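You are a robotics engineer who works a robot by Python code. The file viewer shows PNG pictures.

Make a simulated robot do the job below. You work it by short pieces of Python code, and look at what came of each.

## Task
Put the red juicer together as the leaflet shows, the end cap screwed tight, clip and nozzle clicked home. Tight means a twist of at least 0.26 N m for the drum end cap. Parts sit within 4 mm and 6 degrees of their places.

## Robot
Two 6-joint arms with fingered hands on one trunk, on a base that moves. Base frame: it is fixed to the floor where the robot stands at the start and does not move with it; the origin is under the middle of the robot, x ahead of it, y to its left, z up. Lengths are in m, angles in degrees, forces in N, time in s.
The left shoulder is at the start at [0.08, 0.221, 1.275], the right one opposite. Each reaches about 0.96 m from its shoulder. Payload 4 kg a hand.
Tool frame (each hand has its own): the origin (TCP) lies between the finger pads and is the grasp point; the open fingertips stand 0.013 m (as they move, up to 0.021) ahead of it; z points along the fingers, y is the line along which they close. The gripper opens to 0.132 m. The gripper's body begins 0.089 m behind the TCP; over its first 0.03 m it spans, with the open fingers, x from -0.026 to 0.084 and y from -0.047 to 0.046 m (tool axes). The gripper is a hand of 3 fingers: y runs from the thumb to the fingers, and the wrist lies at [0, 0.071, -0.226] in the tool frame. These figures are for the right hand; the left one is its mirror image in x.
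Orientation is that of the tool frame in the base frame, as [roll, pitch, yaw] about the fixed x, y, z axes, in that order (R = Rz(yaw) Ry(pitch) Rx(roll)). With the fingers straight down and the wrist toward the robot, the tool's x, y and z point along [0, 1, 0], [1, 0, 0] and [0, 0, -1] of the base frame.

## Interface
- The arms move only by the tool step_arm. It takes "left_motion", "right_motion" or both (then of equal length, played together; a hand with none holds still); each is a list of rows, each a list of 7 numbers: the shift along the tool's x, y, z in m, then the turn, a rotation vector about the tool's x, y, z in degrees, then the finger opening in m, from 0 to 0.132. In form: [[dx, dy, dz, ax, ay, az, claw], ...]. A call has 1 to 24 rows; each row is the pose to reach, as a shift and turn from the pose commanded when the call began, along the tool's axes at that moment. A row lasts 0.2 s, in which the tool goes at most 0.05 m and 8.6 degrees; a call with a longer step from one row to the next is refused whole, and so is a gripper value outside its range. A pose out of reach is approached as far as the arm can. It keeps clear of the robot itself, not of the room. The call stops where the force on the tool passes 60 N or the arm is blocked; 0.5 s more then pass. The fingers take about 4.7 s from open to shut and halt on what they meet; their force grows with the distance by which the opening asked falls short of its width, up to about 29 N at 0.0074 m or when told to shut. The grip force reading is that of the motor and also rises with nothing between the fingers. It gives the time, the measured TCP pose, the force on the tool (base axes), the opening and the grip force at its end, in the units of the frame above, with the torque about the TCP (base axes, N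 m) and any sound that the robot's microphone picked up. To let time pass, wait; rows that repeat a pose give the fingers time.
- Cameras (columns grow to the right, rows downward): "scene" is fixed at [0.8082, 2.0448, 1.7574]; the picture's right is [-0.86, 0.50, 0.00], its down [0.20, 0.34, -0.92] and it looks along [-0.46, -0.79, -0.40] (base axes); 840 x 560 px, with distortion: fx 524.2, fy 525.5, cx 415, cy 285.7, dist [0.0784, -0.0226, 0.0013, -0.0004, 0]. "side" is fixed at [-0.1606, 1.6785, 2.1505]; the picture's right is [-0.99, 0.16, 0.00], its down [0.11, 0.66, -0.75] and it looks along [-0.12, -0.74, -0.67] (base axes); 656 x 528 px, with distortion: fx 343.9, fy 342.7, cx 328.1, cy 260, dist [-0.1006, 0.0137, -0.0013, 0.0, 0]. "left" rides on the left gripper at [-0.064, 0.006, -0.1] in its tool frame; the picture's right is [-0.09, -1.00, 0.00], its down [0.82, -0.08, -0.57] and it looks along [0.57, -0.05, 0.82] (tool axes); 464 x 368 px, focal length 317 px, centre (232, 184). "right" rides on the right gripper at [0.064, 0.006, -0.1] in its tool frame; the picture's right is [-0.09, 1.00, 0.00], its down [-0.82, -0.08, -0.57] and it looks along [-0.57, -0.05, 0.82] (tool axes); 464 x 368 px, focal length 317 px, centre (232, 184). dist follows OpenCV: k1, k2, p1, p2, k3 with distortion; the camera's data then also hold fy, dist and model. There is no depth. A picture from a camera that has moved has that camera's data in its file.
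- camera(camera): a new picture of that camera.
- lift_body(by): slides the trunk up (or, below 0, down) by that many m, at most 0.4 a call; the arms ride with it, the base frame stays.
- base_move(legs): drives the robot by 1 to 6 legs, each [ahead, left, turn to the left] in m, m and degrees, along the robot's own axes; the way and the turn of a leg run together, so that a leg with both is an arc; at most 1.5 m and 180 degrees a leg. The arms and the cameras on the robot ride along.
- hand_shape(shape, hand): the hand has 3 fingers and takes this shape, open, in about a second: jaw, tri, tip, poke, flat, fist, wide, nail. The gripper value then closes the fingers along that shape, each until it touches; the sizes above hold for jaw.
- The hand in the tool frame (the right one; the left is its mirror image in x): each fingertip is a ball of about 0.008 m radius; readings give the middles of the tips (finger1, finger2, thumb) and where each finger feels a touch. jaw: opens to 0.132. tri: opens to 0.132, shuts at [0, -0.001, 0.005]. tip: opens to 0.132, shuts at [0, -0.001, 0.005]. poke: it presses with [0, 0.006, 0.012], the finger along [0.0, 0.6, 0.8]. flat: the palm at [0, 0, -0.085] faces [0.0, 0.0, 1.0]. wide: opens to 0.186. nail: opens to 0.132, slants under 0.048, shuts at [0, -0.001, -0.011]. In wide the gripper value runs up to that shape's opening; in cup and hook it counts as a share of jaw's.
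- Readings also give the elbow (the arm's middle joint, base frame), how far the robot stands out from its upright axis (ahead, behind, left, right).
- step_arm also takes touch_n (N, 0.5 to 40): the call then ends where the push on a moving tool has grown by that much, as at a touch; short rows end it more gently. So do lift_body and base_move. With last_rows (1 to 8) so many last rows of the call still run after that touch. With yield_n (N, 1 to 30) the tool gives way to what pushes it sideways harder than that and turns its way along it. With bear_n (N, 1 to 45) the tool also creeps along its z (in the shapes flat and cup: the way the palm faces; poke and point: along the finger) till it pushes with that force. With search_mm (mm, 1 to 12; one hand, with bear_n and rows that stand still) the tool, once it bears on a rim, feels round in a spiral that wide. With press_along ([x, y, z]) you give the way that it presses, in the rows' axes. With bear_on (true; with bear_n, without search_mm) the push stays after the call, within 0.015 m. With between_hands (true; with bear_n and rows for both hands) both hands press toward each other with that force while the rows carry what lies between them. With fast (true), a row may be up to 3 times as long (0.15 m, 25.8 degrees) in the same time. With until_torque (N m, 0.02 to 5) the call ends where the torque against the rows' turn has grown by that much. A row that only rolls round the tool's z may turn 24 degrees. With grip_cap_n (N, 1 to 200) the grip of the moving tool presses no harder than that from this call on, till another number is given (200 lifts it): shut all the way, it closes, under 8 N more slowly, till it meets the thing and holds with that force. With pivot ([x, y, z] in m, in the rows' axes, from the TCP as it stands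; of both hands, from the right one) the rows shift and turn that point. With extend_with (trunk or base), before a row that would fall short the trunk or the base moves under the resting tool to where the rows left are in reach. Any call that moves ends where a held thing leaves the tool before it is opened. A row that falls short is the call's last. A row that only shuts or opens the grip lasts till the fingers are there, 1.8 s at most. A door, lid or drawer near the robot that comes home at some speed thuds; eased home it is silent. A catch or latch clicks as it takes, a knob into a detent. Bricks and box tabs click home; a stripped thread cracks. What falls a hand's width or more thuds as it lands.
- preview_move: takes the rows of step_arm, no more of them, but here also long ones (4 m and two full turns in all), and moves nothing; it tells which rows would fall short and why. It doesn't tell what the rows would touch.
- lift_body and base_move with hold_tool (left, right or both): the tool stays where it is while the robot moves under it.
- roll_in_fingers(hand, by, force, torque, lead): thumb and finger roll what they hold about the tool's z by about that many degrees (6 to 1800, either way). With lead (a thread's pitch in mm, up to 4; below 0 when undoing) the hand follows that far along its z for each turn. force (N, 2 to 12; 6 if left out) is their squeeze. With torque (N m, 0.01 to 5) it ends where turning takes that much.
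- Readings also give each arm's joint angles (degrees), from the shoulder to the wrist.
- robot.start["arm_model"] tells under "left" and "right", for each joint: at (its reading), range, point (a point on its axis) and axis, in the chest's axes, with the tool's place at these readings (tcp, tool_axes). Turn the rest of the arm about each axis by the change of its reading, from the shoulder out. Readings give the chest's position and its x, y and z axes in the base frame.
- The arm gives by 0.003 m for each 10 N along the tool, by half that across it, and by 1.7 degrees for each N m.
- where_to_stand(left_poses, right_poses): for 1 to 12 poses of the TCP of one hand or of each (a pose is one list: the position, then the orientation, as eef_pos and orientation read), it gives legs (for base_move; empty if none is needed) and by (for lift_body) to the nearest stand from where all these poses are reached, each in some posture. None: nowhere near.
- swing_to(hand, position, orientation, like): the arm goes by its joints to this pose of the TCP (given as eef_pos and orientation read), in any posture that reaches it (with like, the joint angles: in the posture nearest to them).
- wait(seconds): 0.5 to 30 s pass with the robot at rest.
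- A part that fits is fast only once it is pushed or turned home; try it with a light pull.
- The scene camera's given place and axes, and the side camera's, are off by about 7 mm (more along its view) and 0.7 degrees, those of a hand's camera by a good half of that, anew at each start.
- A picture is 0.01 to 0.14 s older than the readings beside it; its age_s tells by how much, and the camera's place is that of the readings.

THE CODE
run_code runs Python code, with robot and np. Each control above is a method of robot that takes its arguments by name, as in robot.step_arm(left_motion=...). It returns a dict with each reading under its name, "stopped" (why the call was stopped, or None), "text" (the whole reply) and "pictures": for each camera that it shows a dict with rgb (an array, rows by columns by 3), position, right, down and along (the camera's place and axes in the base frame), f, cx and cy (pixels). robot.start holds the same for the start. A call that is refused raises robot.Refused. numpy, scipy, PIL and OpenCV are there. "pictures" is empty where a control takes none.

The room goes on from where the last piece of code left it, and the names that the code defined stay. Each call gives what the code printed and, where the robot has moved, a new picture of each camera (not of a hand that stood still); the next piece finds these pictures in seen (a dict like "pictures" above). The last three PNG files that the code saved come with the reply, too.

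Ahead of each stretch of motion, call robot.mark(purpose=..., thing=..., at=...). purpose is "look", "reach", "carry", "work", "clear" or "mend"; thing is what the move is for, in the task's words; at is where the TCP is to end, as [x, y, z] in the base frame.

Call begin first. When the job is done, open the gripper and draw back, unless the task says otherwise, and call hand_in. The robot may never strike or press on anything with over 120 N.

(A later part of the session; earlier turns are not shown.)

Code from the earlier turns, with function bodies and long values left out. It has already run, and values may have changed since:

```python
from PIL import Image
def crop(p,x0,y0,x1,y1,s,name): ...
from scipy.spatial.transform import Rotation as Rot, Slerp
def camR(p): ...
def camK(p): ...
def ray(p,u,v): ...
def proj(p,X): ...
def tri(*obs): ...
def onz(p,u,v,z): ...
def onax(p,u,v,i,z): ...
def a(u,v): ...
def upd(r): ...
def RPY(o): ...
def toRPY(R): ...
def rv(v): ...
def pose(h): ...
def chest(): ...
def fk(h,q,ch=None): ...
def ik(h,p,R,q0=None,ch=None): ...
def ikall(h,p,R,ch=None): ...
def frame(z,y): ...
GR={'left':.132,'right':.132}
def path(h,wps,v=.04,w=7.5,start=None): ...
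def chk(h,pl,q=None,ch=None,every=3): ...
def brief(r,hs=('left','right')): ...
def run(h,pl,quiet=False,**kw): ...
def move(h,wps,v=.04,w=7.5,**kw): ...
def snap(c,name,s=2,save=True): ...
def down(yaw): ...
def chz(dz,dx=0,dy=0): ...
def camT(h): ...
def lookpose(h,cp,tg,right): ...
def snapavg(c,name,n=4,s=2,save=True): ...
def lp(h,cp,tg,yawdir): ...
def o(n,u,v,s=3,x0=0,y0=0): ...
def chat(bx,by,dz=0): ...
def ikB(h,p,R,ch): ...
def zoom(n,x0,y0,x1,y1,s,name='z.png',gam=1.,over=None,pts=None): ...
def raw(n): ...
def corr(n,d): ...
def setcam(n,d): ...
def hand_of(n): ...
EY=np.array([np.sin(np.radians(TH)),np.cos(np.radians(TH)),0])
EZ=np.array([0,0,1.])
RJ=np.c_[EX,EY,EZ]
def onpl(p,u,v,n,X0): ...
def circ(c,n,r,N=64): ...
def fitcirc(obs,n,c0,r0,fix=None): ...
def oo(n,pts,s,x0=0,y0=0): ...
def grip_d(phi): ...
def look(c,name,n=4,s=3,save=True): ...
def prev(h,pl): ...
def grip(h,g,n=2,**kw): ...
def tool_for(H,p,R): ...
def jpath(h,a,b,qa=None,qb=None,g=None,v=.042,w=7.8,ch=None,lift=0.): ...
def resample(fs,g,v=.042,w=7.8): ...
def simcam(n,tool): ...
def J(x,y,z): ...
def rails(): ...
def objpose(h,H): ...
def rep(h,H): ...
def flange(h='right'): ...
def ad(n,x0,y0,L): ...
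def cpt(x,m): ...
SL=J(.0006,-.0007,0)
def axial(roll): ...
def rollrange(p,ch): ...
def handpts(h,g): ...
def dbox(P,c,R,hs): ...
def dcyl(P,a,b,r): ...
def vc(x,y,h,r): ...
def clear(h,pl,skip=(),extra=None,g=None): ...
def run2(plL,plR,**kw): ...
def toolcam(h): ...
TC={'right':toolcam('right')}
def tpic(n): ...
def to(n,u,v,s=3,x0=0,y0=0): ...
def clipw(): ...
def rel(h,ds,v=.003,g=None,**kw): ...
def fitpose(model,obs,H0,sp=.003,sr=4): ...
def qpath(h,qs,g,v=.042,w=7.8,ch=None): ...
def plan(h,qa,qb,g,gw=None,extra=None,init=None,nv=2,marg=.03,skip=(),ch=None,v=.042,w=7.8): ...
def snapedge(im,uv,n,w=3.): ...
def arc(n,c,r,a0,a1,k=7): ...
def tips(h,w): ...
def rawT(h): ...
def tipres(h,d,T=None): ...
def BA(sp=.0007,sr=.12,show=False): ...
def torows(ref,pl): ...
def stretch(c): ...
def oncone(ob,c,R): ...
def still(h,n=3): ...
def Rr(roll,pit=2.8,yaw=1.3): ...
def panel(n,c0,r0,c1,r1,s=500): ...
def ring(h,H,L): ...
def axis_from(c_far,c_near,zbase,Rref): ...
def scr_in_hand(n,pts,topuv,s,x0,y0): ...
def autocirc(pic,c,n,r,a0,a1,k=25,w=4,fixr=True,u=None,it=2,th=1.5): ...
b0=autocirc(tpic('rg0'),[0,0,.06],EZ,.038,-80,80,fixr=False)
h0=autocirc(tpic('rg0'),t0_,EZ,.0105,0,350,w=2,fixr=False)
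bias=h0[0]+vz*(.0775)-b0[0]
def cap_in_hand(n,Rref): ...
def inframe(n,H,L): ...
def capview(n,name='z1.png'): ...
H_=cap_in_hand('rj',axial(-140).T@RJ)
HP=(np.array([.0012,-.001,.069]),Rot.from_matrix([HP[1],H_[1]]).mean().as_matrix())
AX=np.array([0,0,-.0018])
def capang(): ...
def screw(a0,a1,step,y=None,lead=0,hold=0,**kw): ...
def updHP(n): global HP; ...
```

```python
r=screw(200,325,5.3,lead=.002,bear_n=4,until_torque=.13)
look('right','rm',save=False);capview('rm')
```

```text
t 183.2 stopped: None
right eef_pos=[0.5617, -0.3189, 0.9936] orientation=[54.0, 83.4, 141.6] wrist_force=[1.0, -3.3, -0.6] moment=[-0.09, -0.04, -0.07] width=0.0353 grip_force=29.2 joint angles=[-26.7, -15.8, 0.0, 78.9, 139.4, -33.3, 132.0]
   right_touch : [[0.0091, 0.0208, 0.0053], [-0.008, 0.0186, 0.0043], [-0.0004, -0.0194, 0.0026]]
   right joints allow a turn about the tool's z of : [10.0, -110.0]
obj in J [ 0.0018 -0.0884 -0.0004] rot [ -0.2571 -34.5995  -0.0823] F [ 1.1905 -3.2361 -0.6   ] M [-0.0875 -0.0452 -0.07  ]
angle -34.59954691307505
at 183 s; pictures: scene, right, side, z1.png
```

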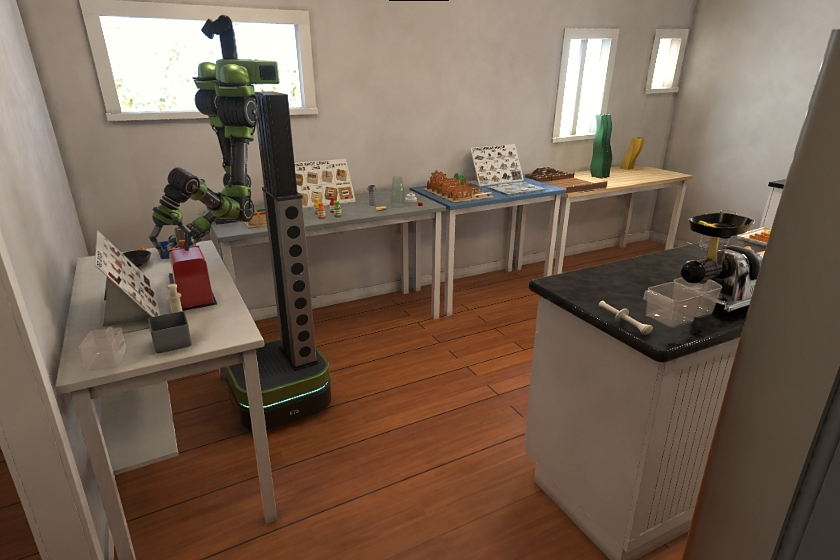

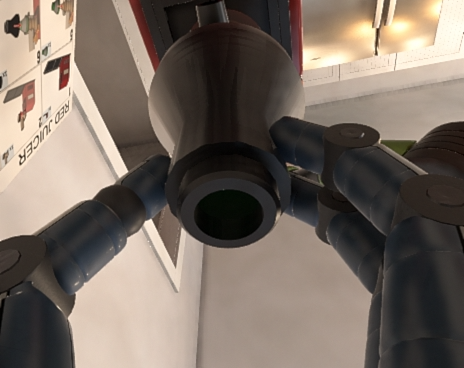

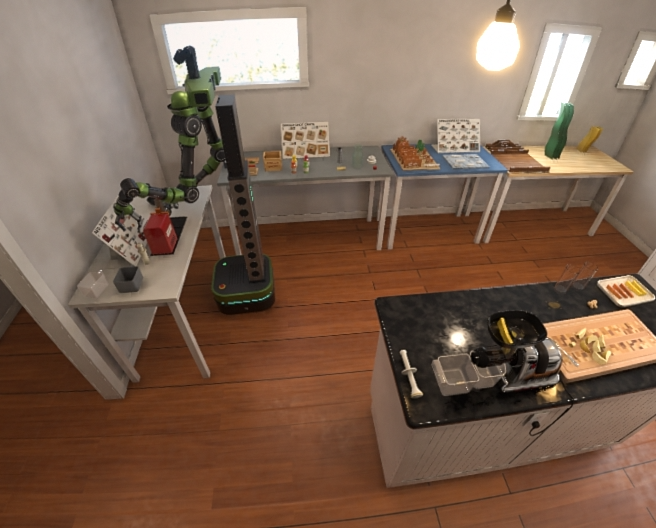

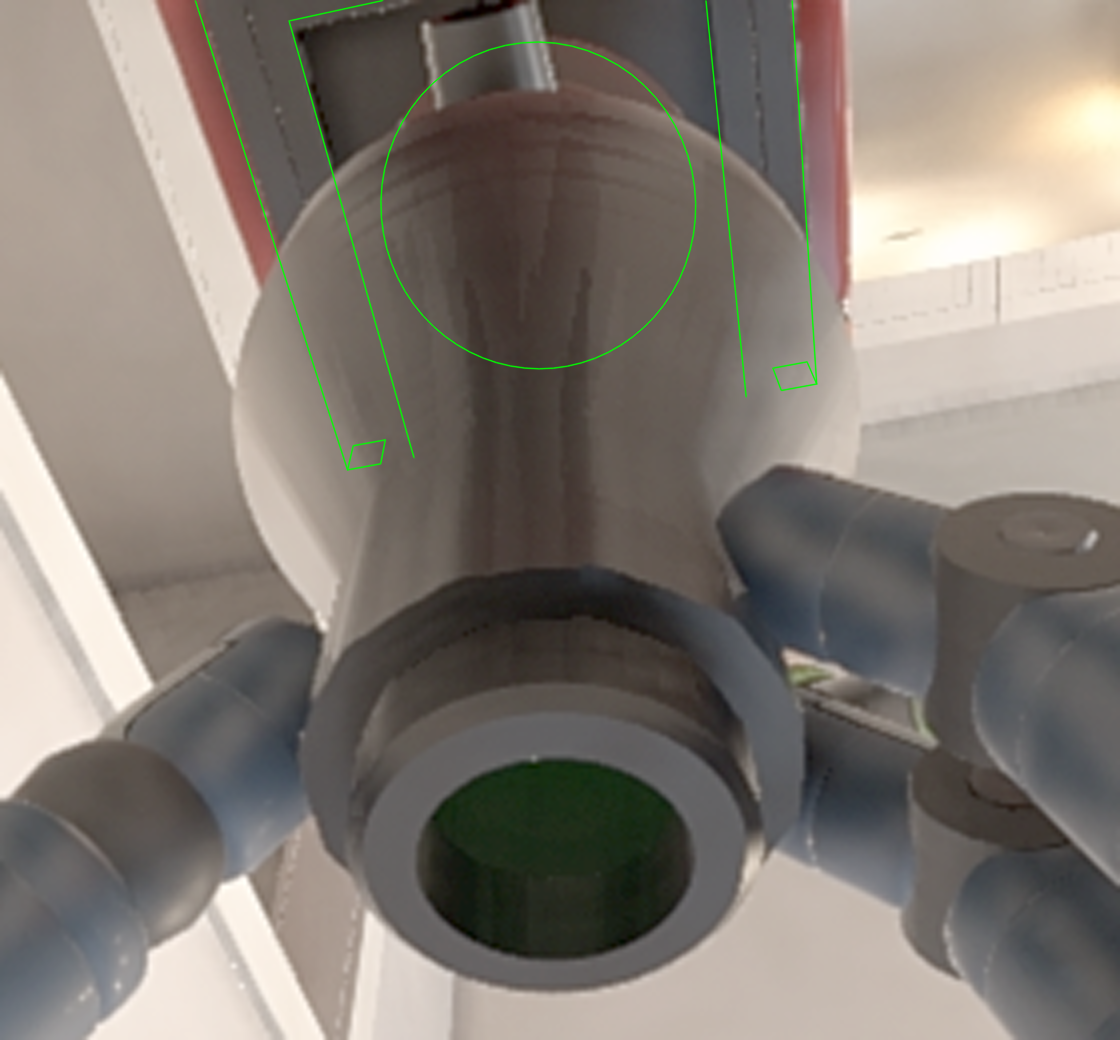

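```python
r=rel('right',[(0,-.004,0)],v=.001);rep('right',HP)
look('right','rn',save=False)
Image.fromarray(np.hstack([zoom(n,180,170,280,255,4,None,.35) for n in('rj','rk','rm','rn')])).save('z1.png')
```

```text
t 184.3 stopped: None
right eef_pos=[0.5618, -0.3193, 0.9934] orientation=[54.4, 83.6, 142.0] wrist_force=[0.6, 4.3, 1.7] moment=[-0.08, 0.0, -0.06] width=0.0353 grip_force=29.0 joint angles=[-26.3, -15.9, 0.0, 78.8, 138.8, -33.7, 132.3]
   right_touch : [[0.0095, 0.02, 0.005], [-0.009, 0.0191, 0.0043], [-0.0003, -0.0188, 0.0033]]
   right joints allow a turn about the tool's z of : [10.0, -110.0]
obj in J [ 0.0019 -0.0888 -0.0008] rot [ -0.4031 -34.7378  -0.0344] F [0.3485 4.3276 1.7   ] M [-0.0799 -0.0047 -0.06  ]
at 184 s; pictures: scene, side, z1.png
```

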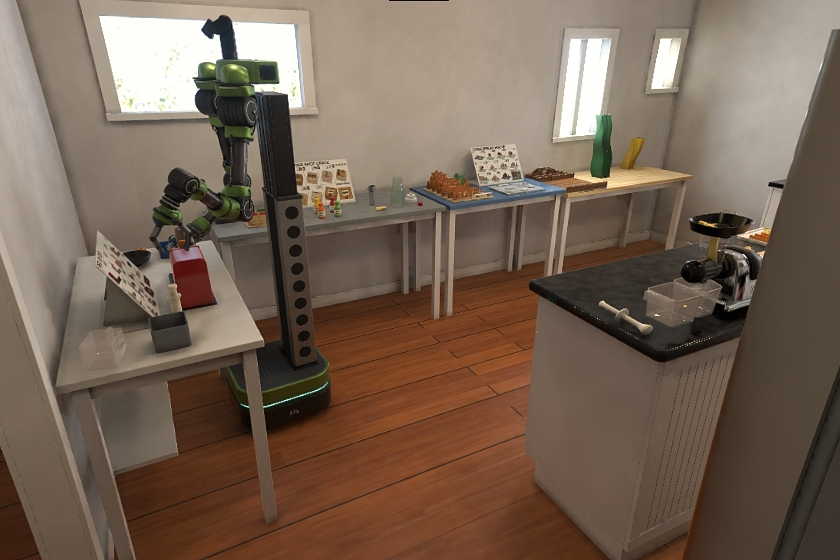

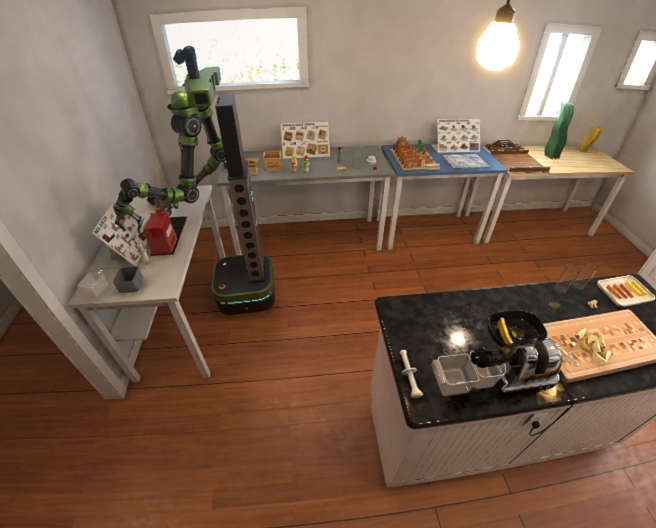

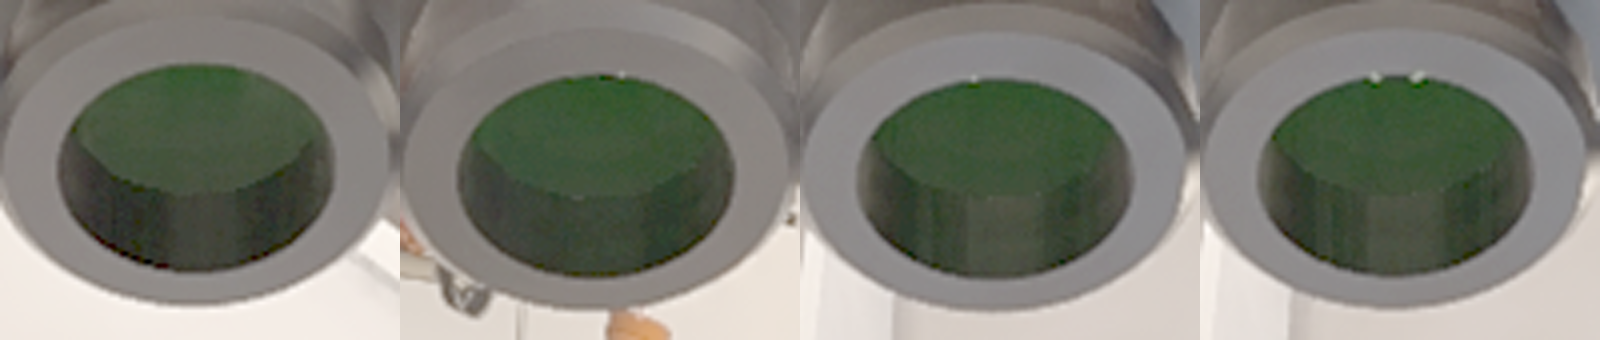

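```python
grip('right',.06,1)
Pc=J(0,-.157,-.0016)
r=move('right',[(Pc,axial(170),.06)],v=.003,w=7.6)
r=upd(robot.step_arm(right_motion=[[0,0,0,0,0,-float(a_),.06] for a_ in np.linspace(15,285,19)]));brief(r,('right',))
look('right','ro',save=False)
tp,tR=pose('right');print(RJ.T@(tp-SL),np.degrees(Rot.from_matrix(axial(-115).T@tR).as_rotvec()))
print(autocirc(tpic('ro'),h0[0],EZ,h0[1],0,350,w=6),autocirc(tpic('ro'),b0[0],EZ,b0[1],-75,75,w=5))
zoom('ro',90,0,370,260,4,'z1.png',.55);
```

```text
t 186.0 stopped: None
right eef_pos=[0.5605, -0.3185, 0.9925] orientation=[53.9, 83.5, 141.6] wrist_force=[0.0, 0.4, -0.4] moment=[-0.02, 0.01, 0.02] width=0.0601 grip_force=0.0 joint angles=[-26.2, -15.9, 0.0, 78.8, 138.7, -33.8, 132.5]
   left_mean force : [0.1, 0.07, 0.09]
   right_mean force : [-0.07, 0.4, -0.39]
   right joints allow a turn about the tool's z of : [10.0, -110.0]
[[0.0127, 0.0379, 0.0051], [-0.0117, 0.0382, 0.0051], [0.0005, -0.0395, 0.0039]]
t 187.0 stopped: None
right eef_pos=[0.5614, -0.3215, 0.9942] orientation=[-90.8, 80.2, -4.0] wrist_force=[-0.2, -0.2, -0.3] moment=[0.0, 0.0, -0.01] width=0.0601 grip_force=0.1 joint angles=[-26.3, -16.1, 0.0, 78.7, 145.9, -39.2, 112.4]
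   right joints allow a turn about the tool's z of : [20.0, -310.0]
t 191.3 stopped: None
right eef_pos=[0.5591, -0.3206, 0.9936] orientation=[90.0, 25.1, 176.4] wrist_force=[0.6, 0.7, 1.0] moment=[0.01, 0.01, -0.02] width=0.0601 grip_force=0.0 joint angles=[-22.2, -16.6, 0.0, 93.3, 53.0, -45.9, -104.2]
   right joints allow a turn about the tool's z of : [310.0, -30.0]
[-0.0009 -0.1593 -0.0022] [ 0.1103 -0.2361 -0.1   ]
(array([ 0.    , -0.0021, -0.0175]), np.float64(0.011010871251538741), 0.09, 23) (array([ 0.0015, -0.0012,  0.06  ]), np.float64(0.03840429483348719), 0.19, 25)
at 191 s; pictures: scene, right, side, z1.png
```

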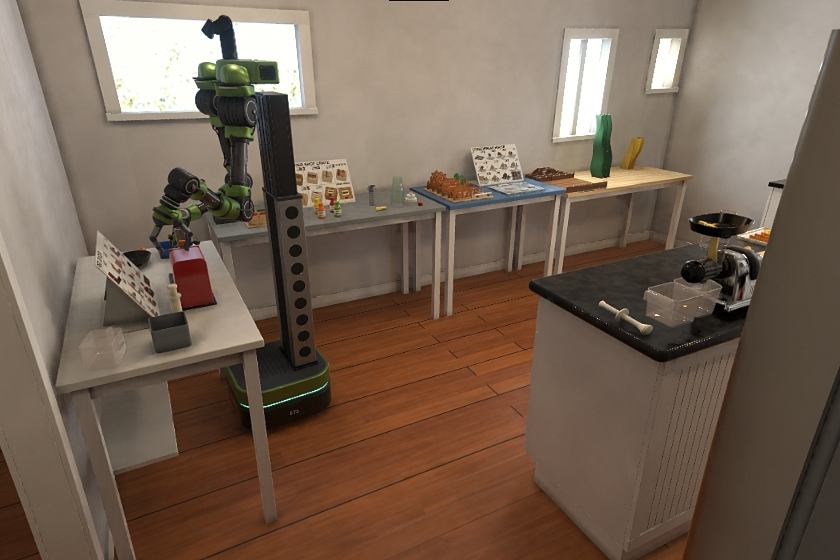

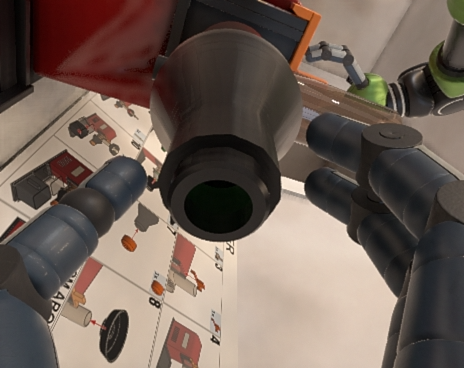

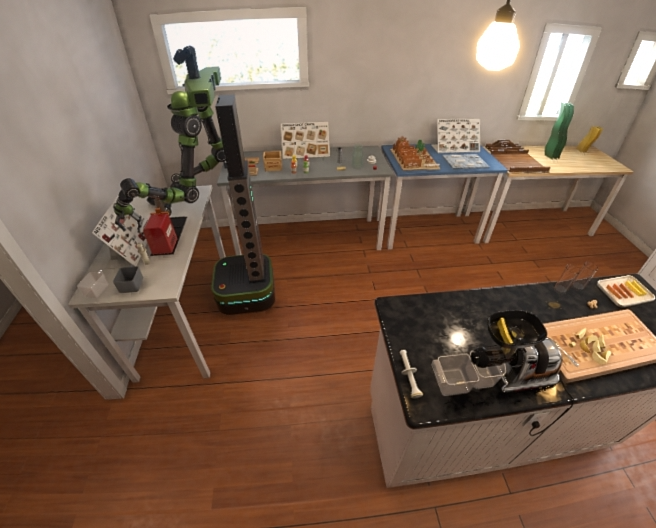

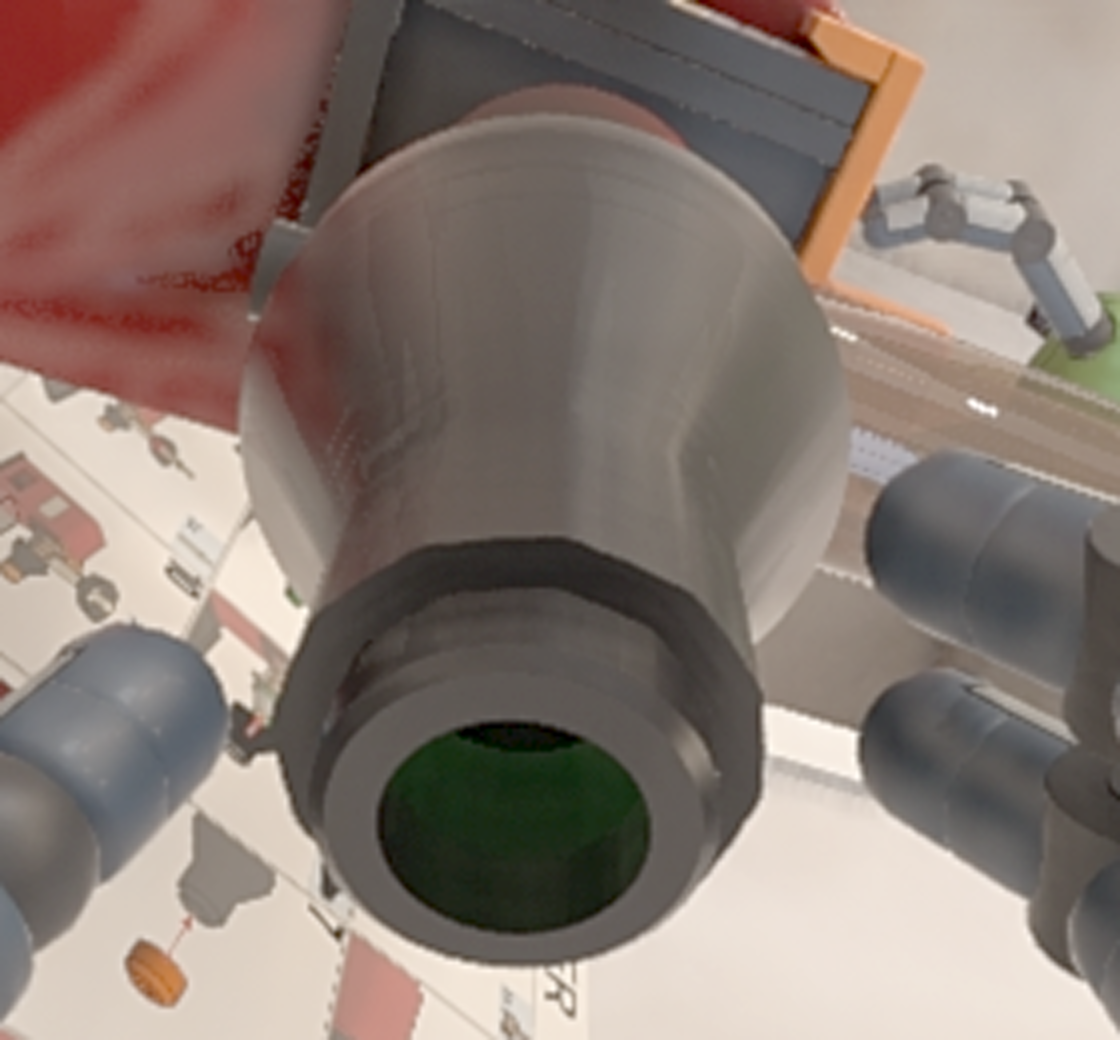

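```python
r=upd(robot.step_arm(right_motion=[[0,-.002,.001,0,0,0,.045],[0,-.002,.001,0,0,0,0.],[0,-.002,.001,0,0,0,0.],[0,-.002,.001,0,0,0,0.]]));GR['right']=0.;brief(r,('right',))
HP=(np.array([0,.0006,.069]),axial(-115).T@RJ);AX=np.array([0,0,-.0022]);rep('right',HP)
r=screw(0,140,6,lead=.002,bear_n=3,until_torque=.15)
look('right','rp',save=False);capview('rp')
```

```text
t 193.2 stopped: None
right eef_pos=[0.5601, -0.3198, 0.9926] orientation=[89.8, 24.9, 176.4] wrist_force=[0.3, 1.8, 0.0] moment=[0.12, 0.0, 0.06] width=0.0338 grip_force=29.1 joint angles=[-22.2, -16.4, 0.0, 92.7, 53.4, -45.7, -104.5]
   left_mean force : [-0.19, -0.2, 0.04]
   right_mean force : [0.07, 1.47, -0.13]
   right_touch : [[0.0085, 0.02, 0.0047], [-0.0099, 0.0189, 0.0053], [0.0007, -0.019, 0.0034]]
   right joints allow a turn about the tool's z of : [310.0, -30.0]
obj in J [ 0.     -0.0894 -0.0024] rot [ 0.1816  0.0996 -0.1762] F [0.1946 1.8144 0.    ] M [0.1198 0.007  0.06  ]
t 198.5 stopped: None
right eef_pos=[0.5599, -0.3171, 0.9934] orientation=[-90.7, -65.0, -2.6] wrist_force=[-1.5, -2.9, -0.7] moment=[-0.03, -0.09, 0.0] width=0.0343 grip_force=29.2 joint angles=[-15.9, 4.4, 0.0, 54.8, 94.7, -113.2, -7.7]
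   right_touch : [[0.0093, 0.0199, 0.0048], [-0.0088, 0.0187, 0.005], [-0.0002, -0.0185, 0.0034]]
   right joints allow a turn about the tool's z of : [160.0, -170.0]
obj in J [ 0.0001 -0.0867 -0.003 ] rot [ -0.2598 139.9977  -0.3147] F [-1.3285 -2.9825 -0.7   ] M [-0.0247 -0.0916  0.    ]
angle 139.99771542701345
at 199 s; pictures: scene, right, side, z1.png
```

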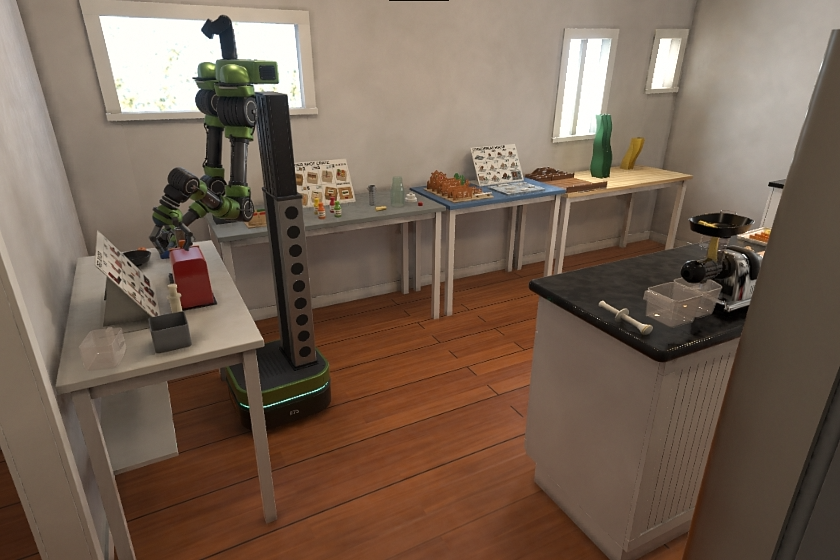

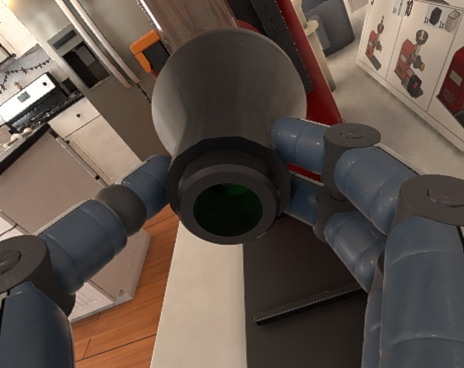

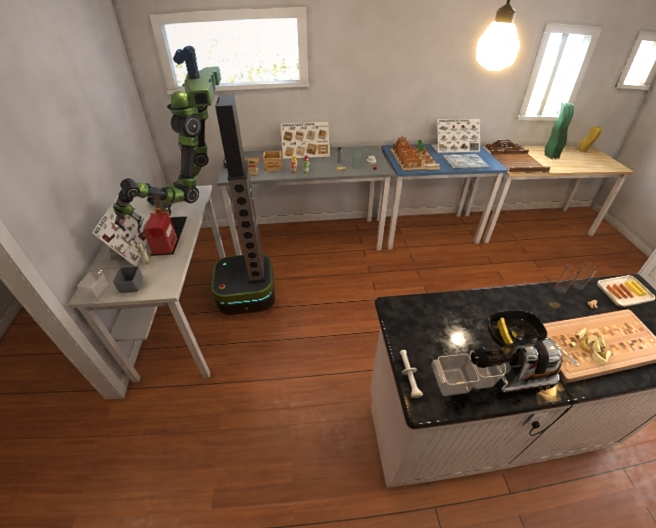

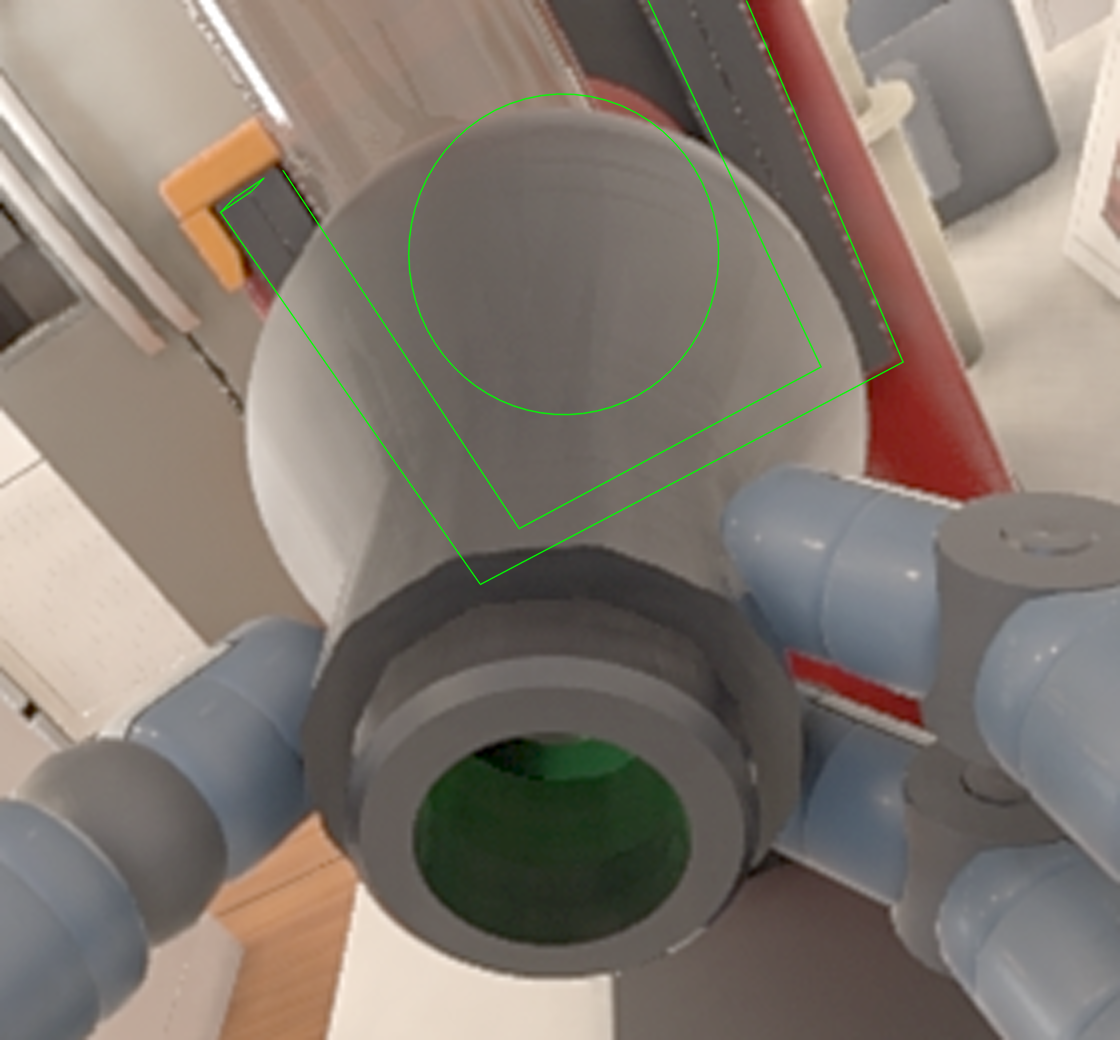

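```python
AX=np.array([-.0005,0,-.0022])
r=screw(140,236,4,lead=.002,bear_n=3,until_torque=.1)
```

```text
t 204.0 stopped: None
right eef_pos=[0.5615, -0.3179, 0.9942] orientation=[-89.6, 30.8, -3.0] wrist_force=[0.2, -2.4, 0.2] moment=[0.06, -0.03, -0.02] width=0.0345 grip_force=28.8 joint angles=[-23.5, -6.0, 0.0, 59.2, 147.2, -80.0, 69.6]
   right_touch : [[0.0087, 0.0202, 0.0029], [-0.0094, 0.0192, 0.0049], [0.0005, -0.0192, 0.0033]]
   right joints allow a turn about the tool's z of : [70.0, -270.0]
obj in J [ 0.0009 -0.0874 -0.0017] rot [   0.343  -124.1985   -0.2952] F [ 0.3395 -2.3843  0.2   ] M [ 0.0616 -0.0265 -0.02  ]
angle -124.19872548667475
at 204 s; pictures: scene, right, side
```

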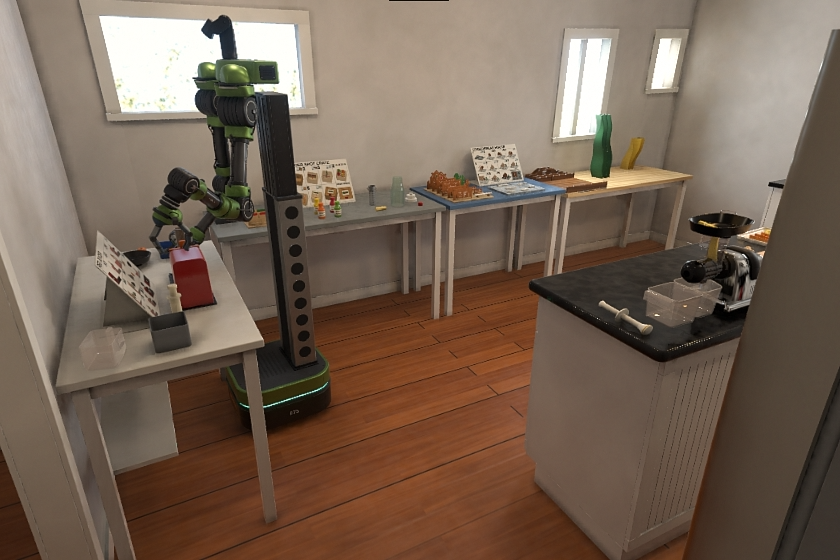

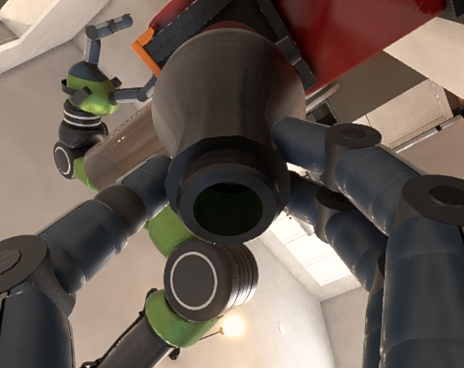

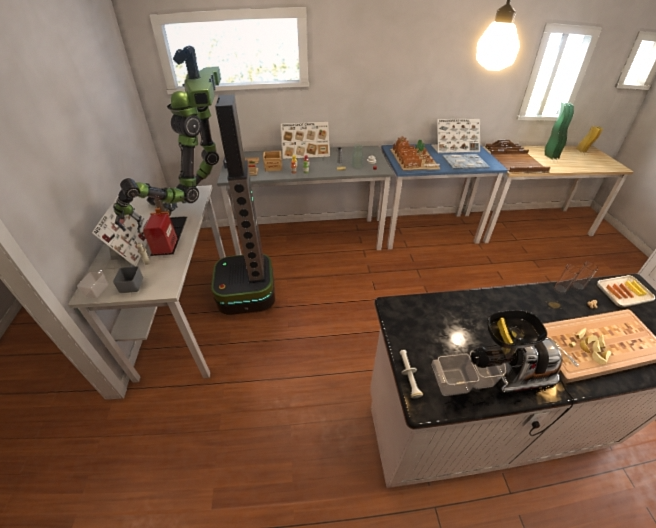

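```python
AX=np.array([0.0003,0,-.002])
r=screw(236,300,4,lead=.002,bear_n=3,until_torque=.14)
look('right','rq',save=False);capview('rq')
```

```text
t 207.7 stopped: None
right eef_pos=[0.5614, -0.3168, 0.9936] orientation=[90.4, 84.7, 176.7] wrist_force=[0.4, -2.4, -2.0] moment=[-0.02, -0.06, -0.08] width=0.0344 grip_force=29.0 joint angles=[-28.0, -17.6, 0.0, 83.4, 136.7, -27.5, 132.7]
   right_touch : [[0.0091, 0.0197, 0.0035], [-0.009, 0.0191, 0.0043], [0.0007, -0.0189, 0.0034]]
   right joints allow a turn about the tool's z of : [0.0, -330.0]
obj in J [ 0.001  -0.0863 -0.0022] rot [ -0.2205 -59.6998  -0.3066] F [ 0.5391 -2.3726 -2.    ] M [-0.0165 -0.0611 -0.08  ]
angle -59.699585061034576
at 208 s; pictures: scene, right, side, z1.png
```

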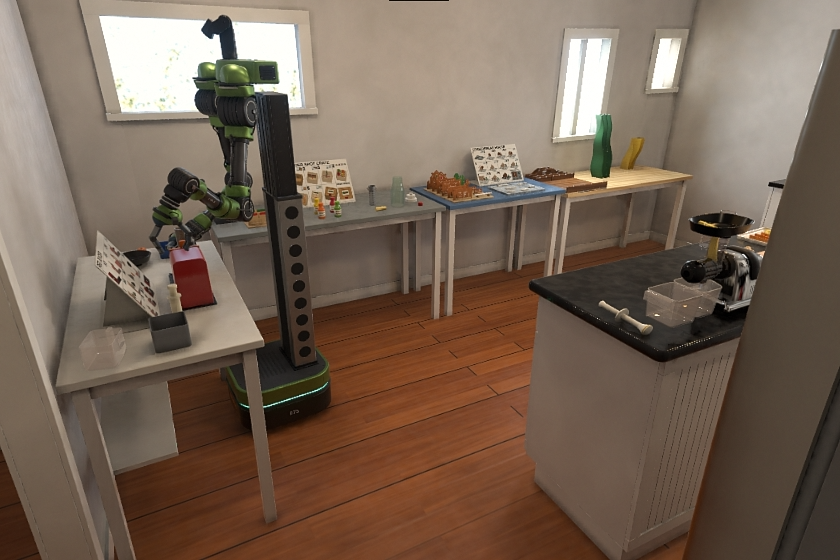

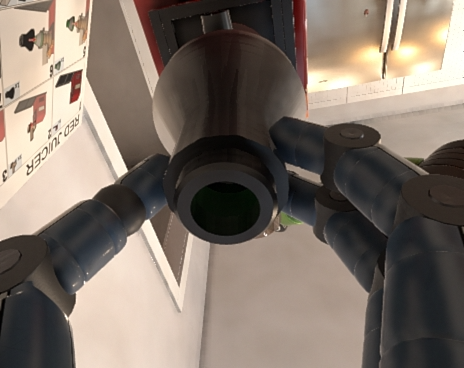

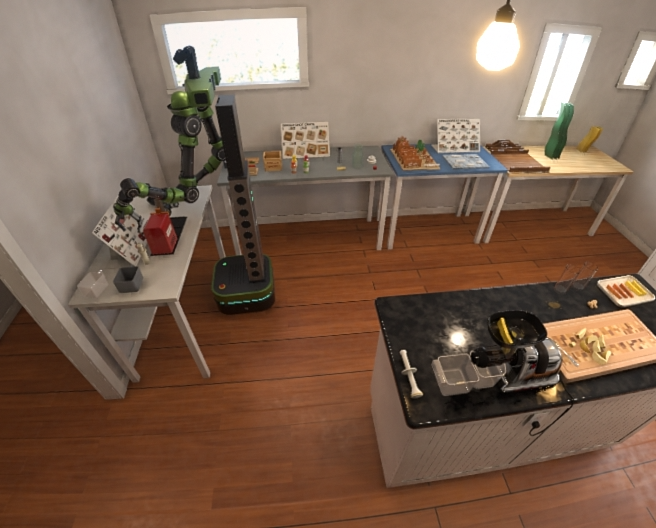

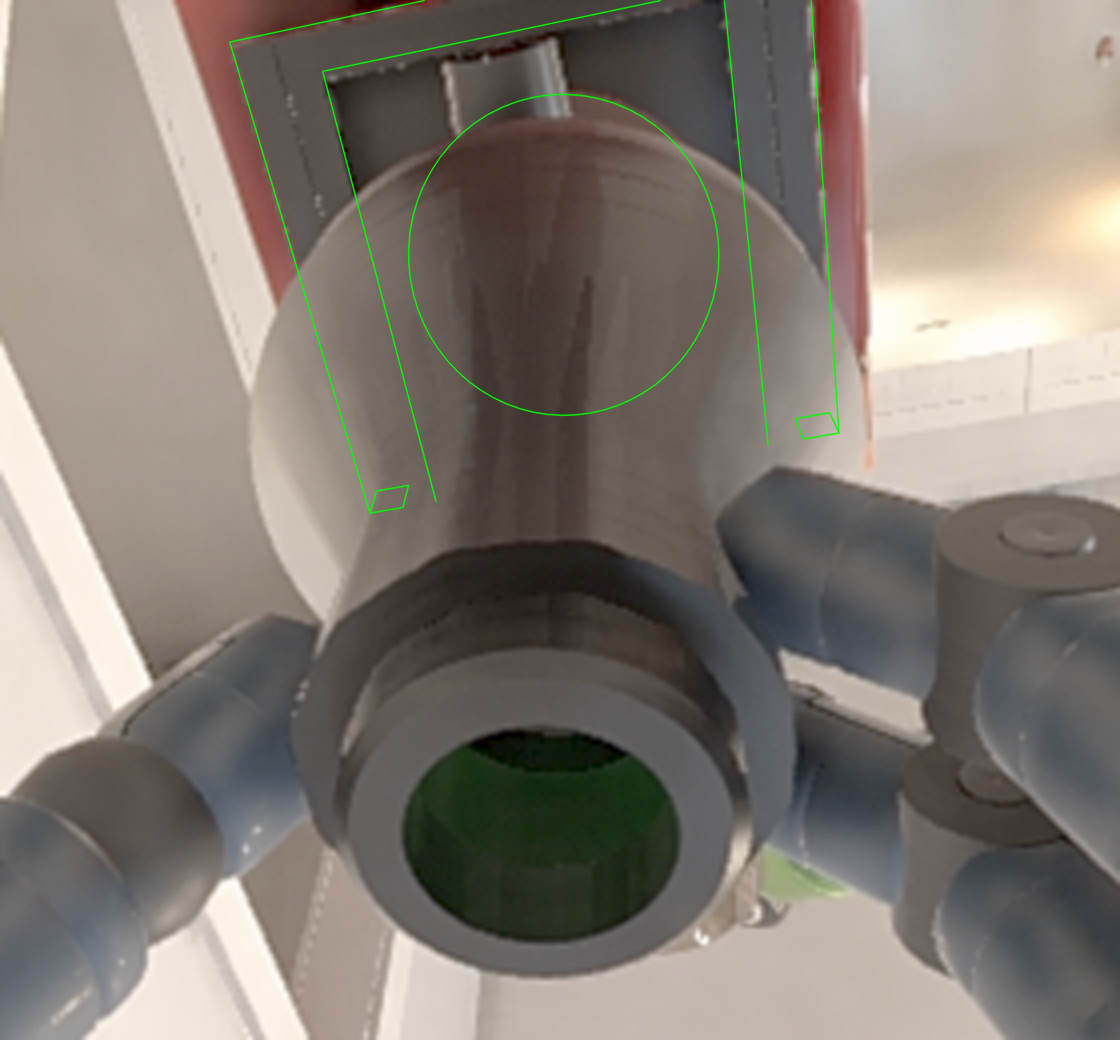

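```python
import inspect
print(h0, HP, AX, GR)
print(pose('right'))
```

```text
(array([ 0.0003,  0.0003, -0.0175]), np.float64(0.011010871251538741), 0.03, 25) (array([0.    , 0.0006, 0.069 ]), array([[-0.9063, -0.    , -0.4226],
       [-0.4226,  0.    ,  0.9063],
       [-0.    ,  1.    ,  0.    ]])) [ 0.0003  0.     -0.002 ] {'left': 0.06, 'right': 0.0}
(array([ 0.5614, -0.3168,  0.9936]), array([[-0.0922, -0.9936,  0.0645],
       [ 0.0053,  0.0643,  0.9979],
       [-0.9957,  0.0924, -0.0006]]))
at 208 s; pictures: none, as the robot has not moved
```

```python
robot.mark(purpose='work',thing='end cap',at=J(0,-.155,-.002).tolist())
grip('right',.06,1)
tp,tR=pose('right');print(RJ.T@(tp-SL),np.degrees(Rot.from_matrix(axial(185).T@tR).as_rotvec()))
r=upd(robot.step_arm(right_motion=[[0,0,0,0,0,-a,.06] for a in np.arange(15,301,15.)]));brief(r,('right',))
tp,tR=pose('right');print(RJ.T@(tp-SL),np.degrees(Rot.from_matrix(axial(-115).T@tR).as_rotvec()))
look('right','rr')
hh=autocirc(tpic('rr'),h0[0],EZ,h0[1],0,350,w=6);print(hh)
zoom(tpic('rr'),90,0,370,260,4,'z1.png',.6,over=[circ(hh[0],EZ,hh[1])])
```

```text
t 209.2 stopped: None
right eef_pos=[0.5611, -0.316, 0.9942] orientation=[91.5, 84.6, 177.9] wrist_force=[-0.3, 0.8, 0.2] moment=[0.0, 0.01, -0.03] width=0.0597 grip_force=0.0 joint angles=[-28.1, -17.5, 0.0, 83.4, 136.5, -27.4, 132.9]
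   left_mean force : [-0.11, -0.17, 0.0]
   right_mean force : [-0.11, -0.97, -0.25]
   right joints allow a turn about the tool's z of : [0.0, -330.0]
[[0.0117, 0.0377, 0.0049], [-0.0123, 0.0368, 0.0048], [-0.0002, -0.0396, 0.0041]]
[ 0.0008 -0.1546 -0.0016] [0.2657 0.1176 0.3985]
t 213.7 stopped: None
right eef_pos=[0.5596, -0.316, 0.9952] orientation=[90.4, 24.9, 176.7] wrist_force=[-0.7, -0.2, -0.3] moment=[-0.01, 0.0, 0.0] width=0.0598 grip_force=0.1 joint angles=[-23.3, -16.4, 0.0, 93.4, 51.8, -45.4, -102.5]
   right joints allow a turn about the tool's z of : [300.0, -30.0]
[-0.0007 -0.1547 -0.0006] [0.3834 0.0361 0.0999]
(array([ 0.0002,  0.0013, -0.0175]), np.float64(0.011010871251538741), 0.29, 10)
at 214 s; pictures: scene, right, side, rr.png, z1.png
```

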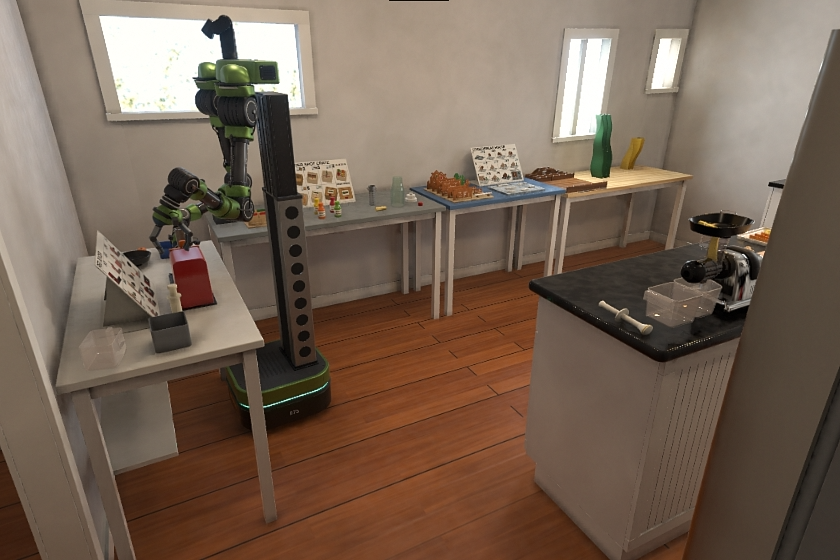

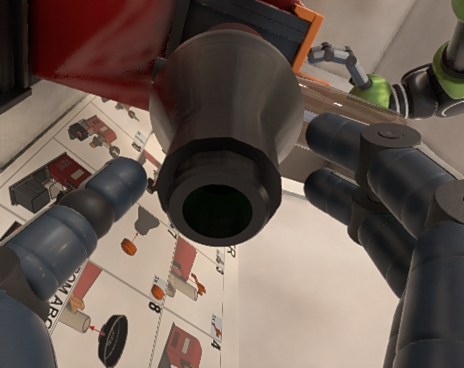

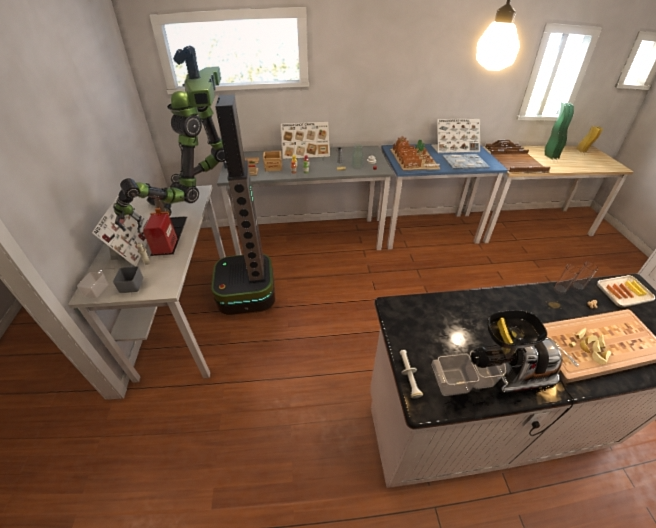

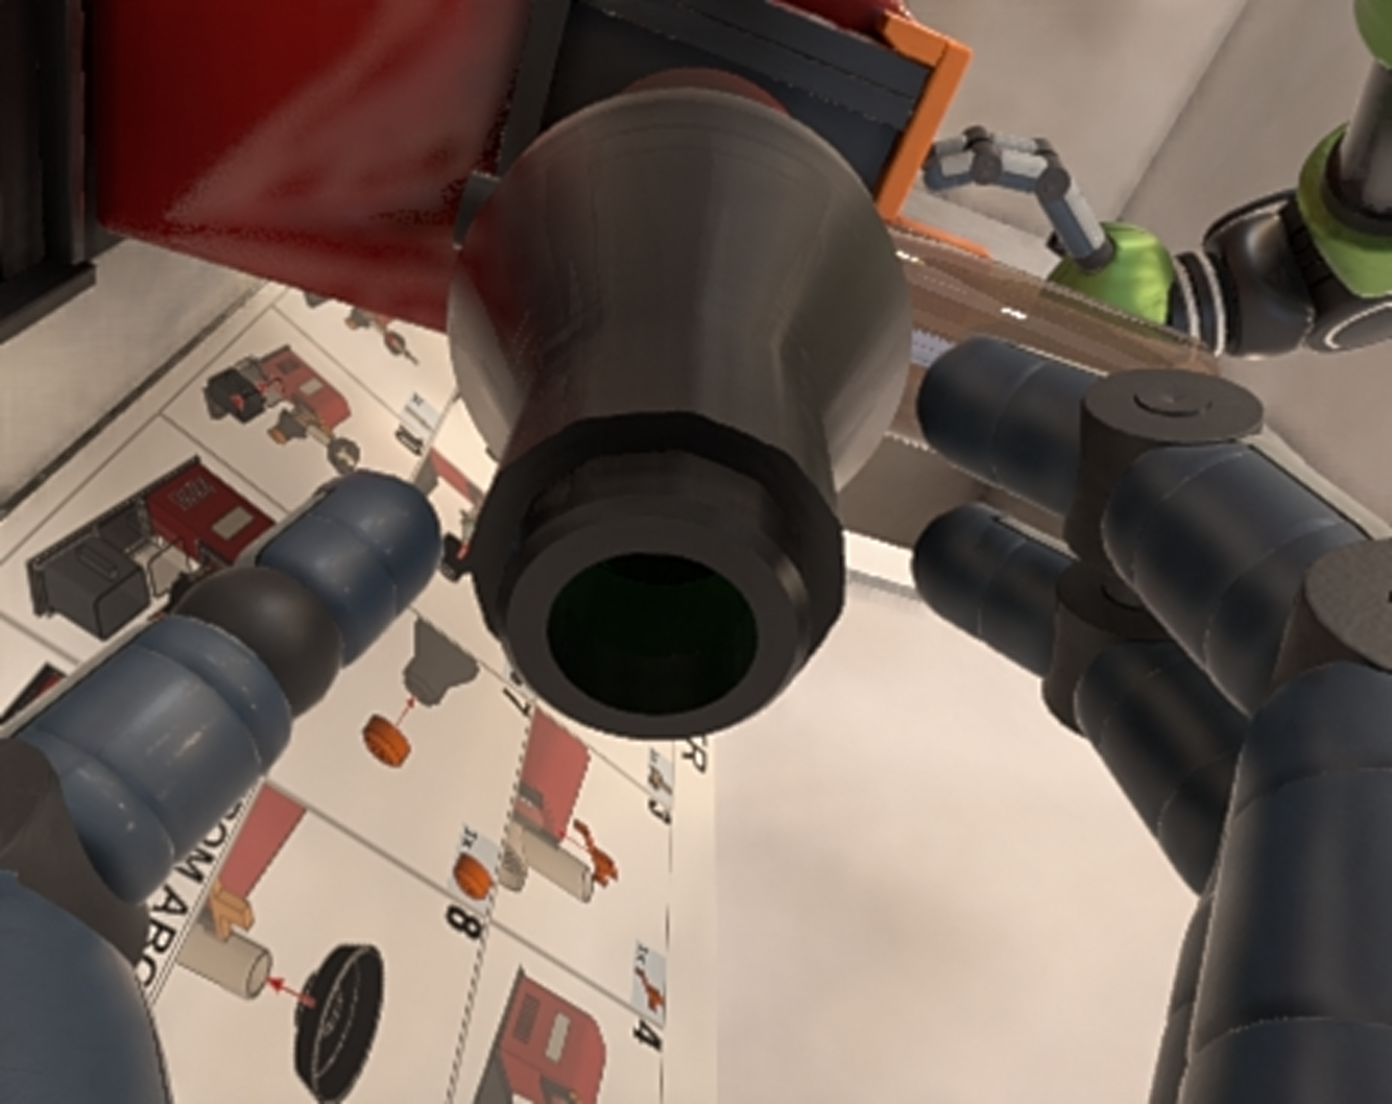

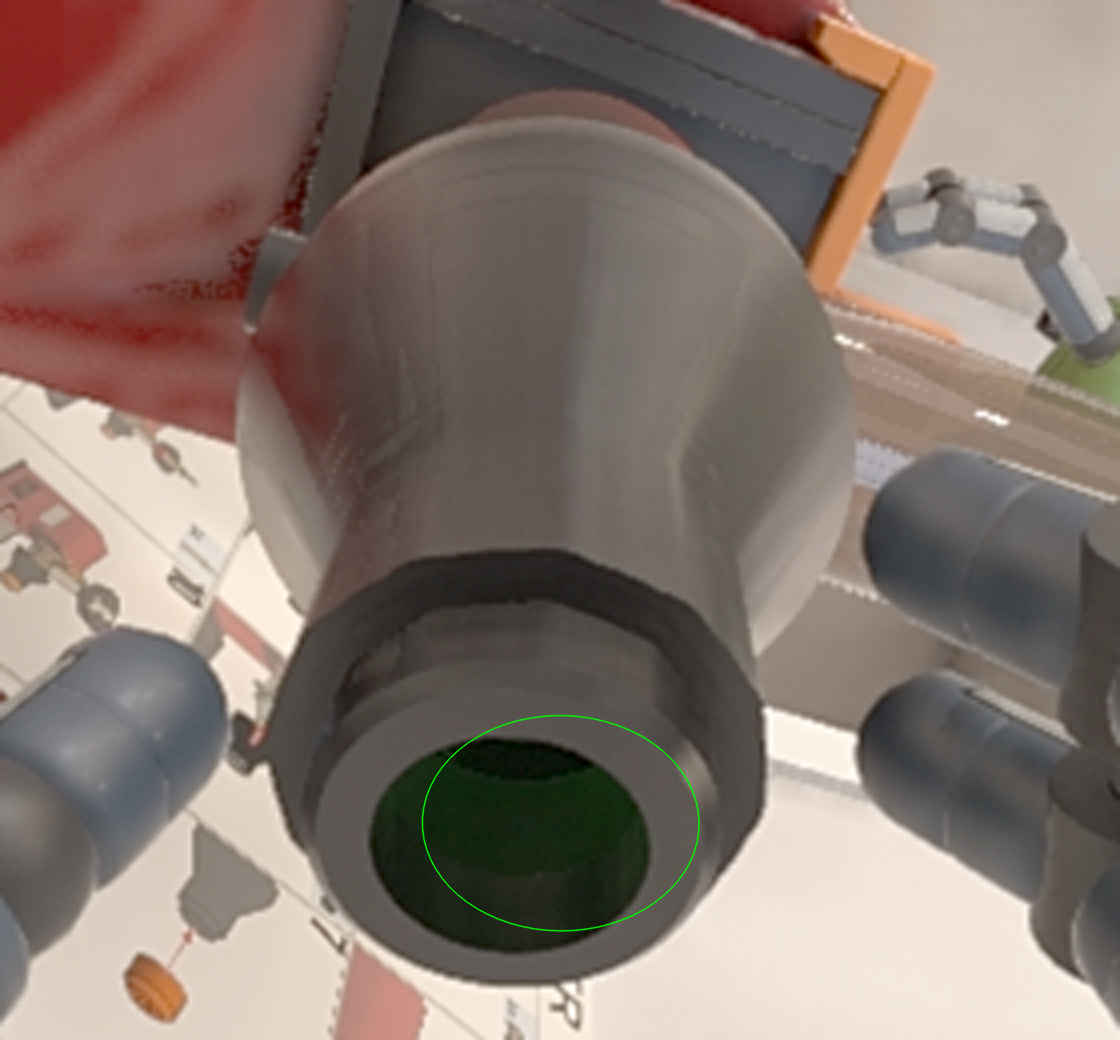

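```python
c0=onpl(tpic('rr'),90+510/4,845/4,EZ,h0[0]);print(c0)
hh=autocirc(tpic('rr'),c0,EZ,h0[1],0,350,w=3,fixr=False);print(hh)
zoom(tpic('rr'),90,0,370,260,4,'z1.png',.6,over=[circ(hh[0],EZ,hh[1])])
cam=np.array(TC['right']['position']);c1=cam+(hh[0]-cam)*h0[1]/hh[1];print(c1)
tp,tR=pose('right');print(RJ.T@(tp+tR@c1-SL))
```

```text
[-0.0012 -0.0028 -0.0175]
(array([-0.0018, -0.003 , -0.0175]), np.float64(0.011346877159259196), 0.08, 25)
[ 0.0002 -0.0027 -0.0198]
[ 0.0003 -0.1745 -0.003 ]
at 214 s; pictures: z1.png
```

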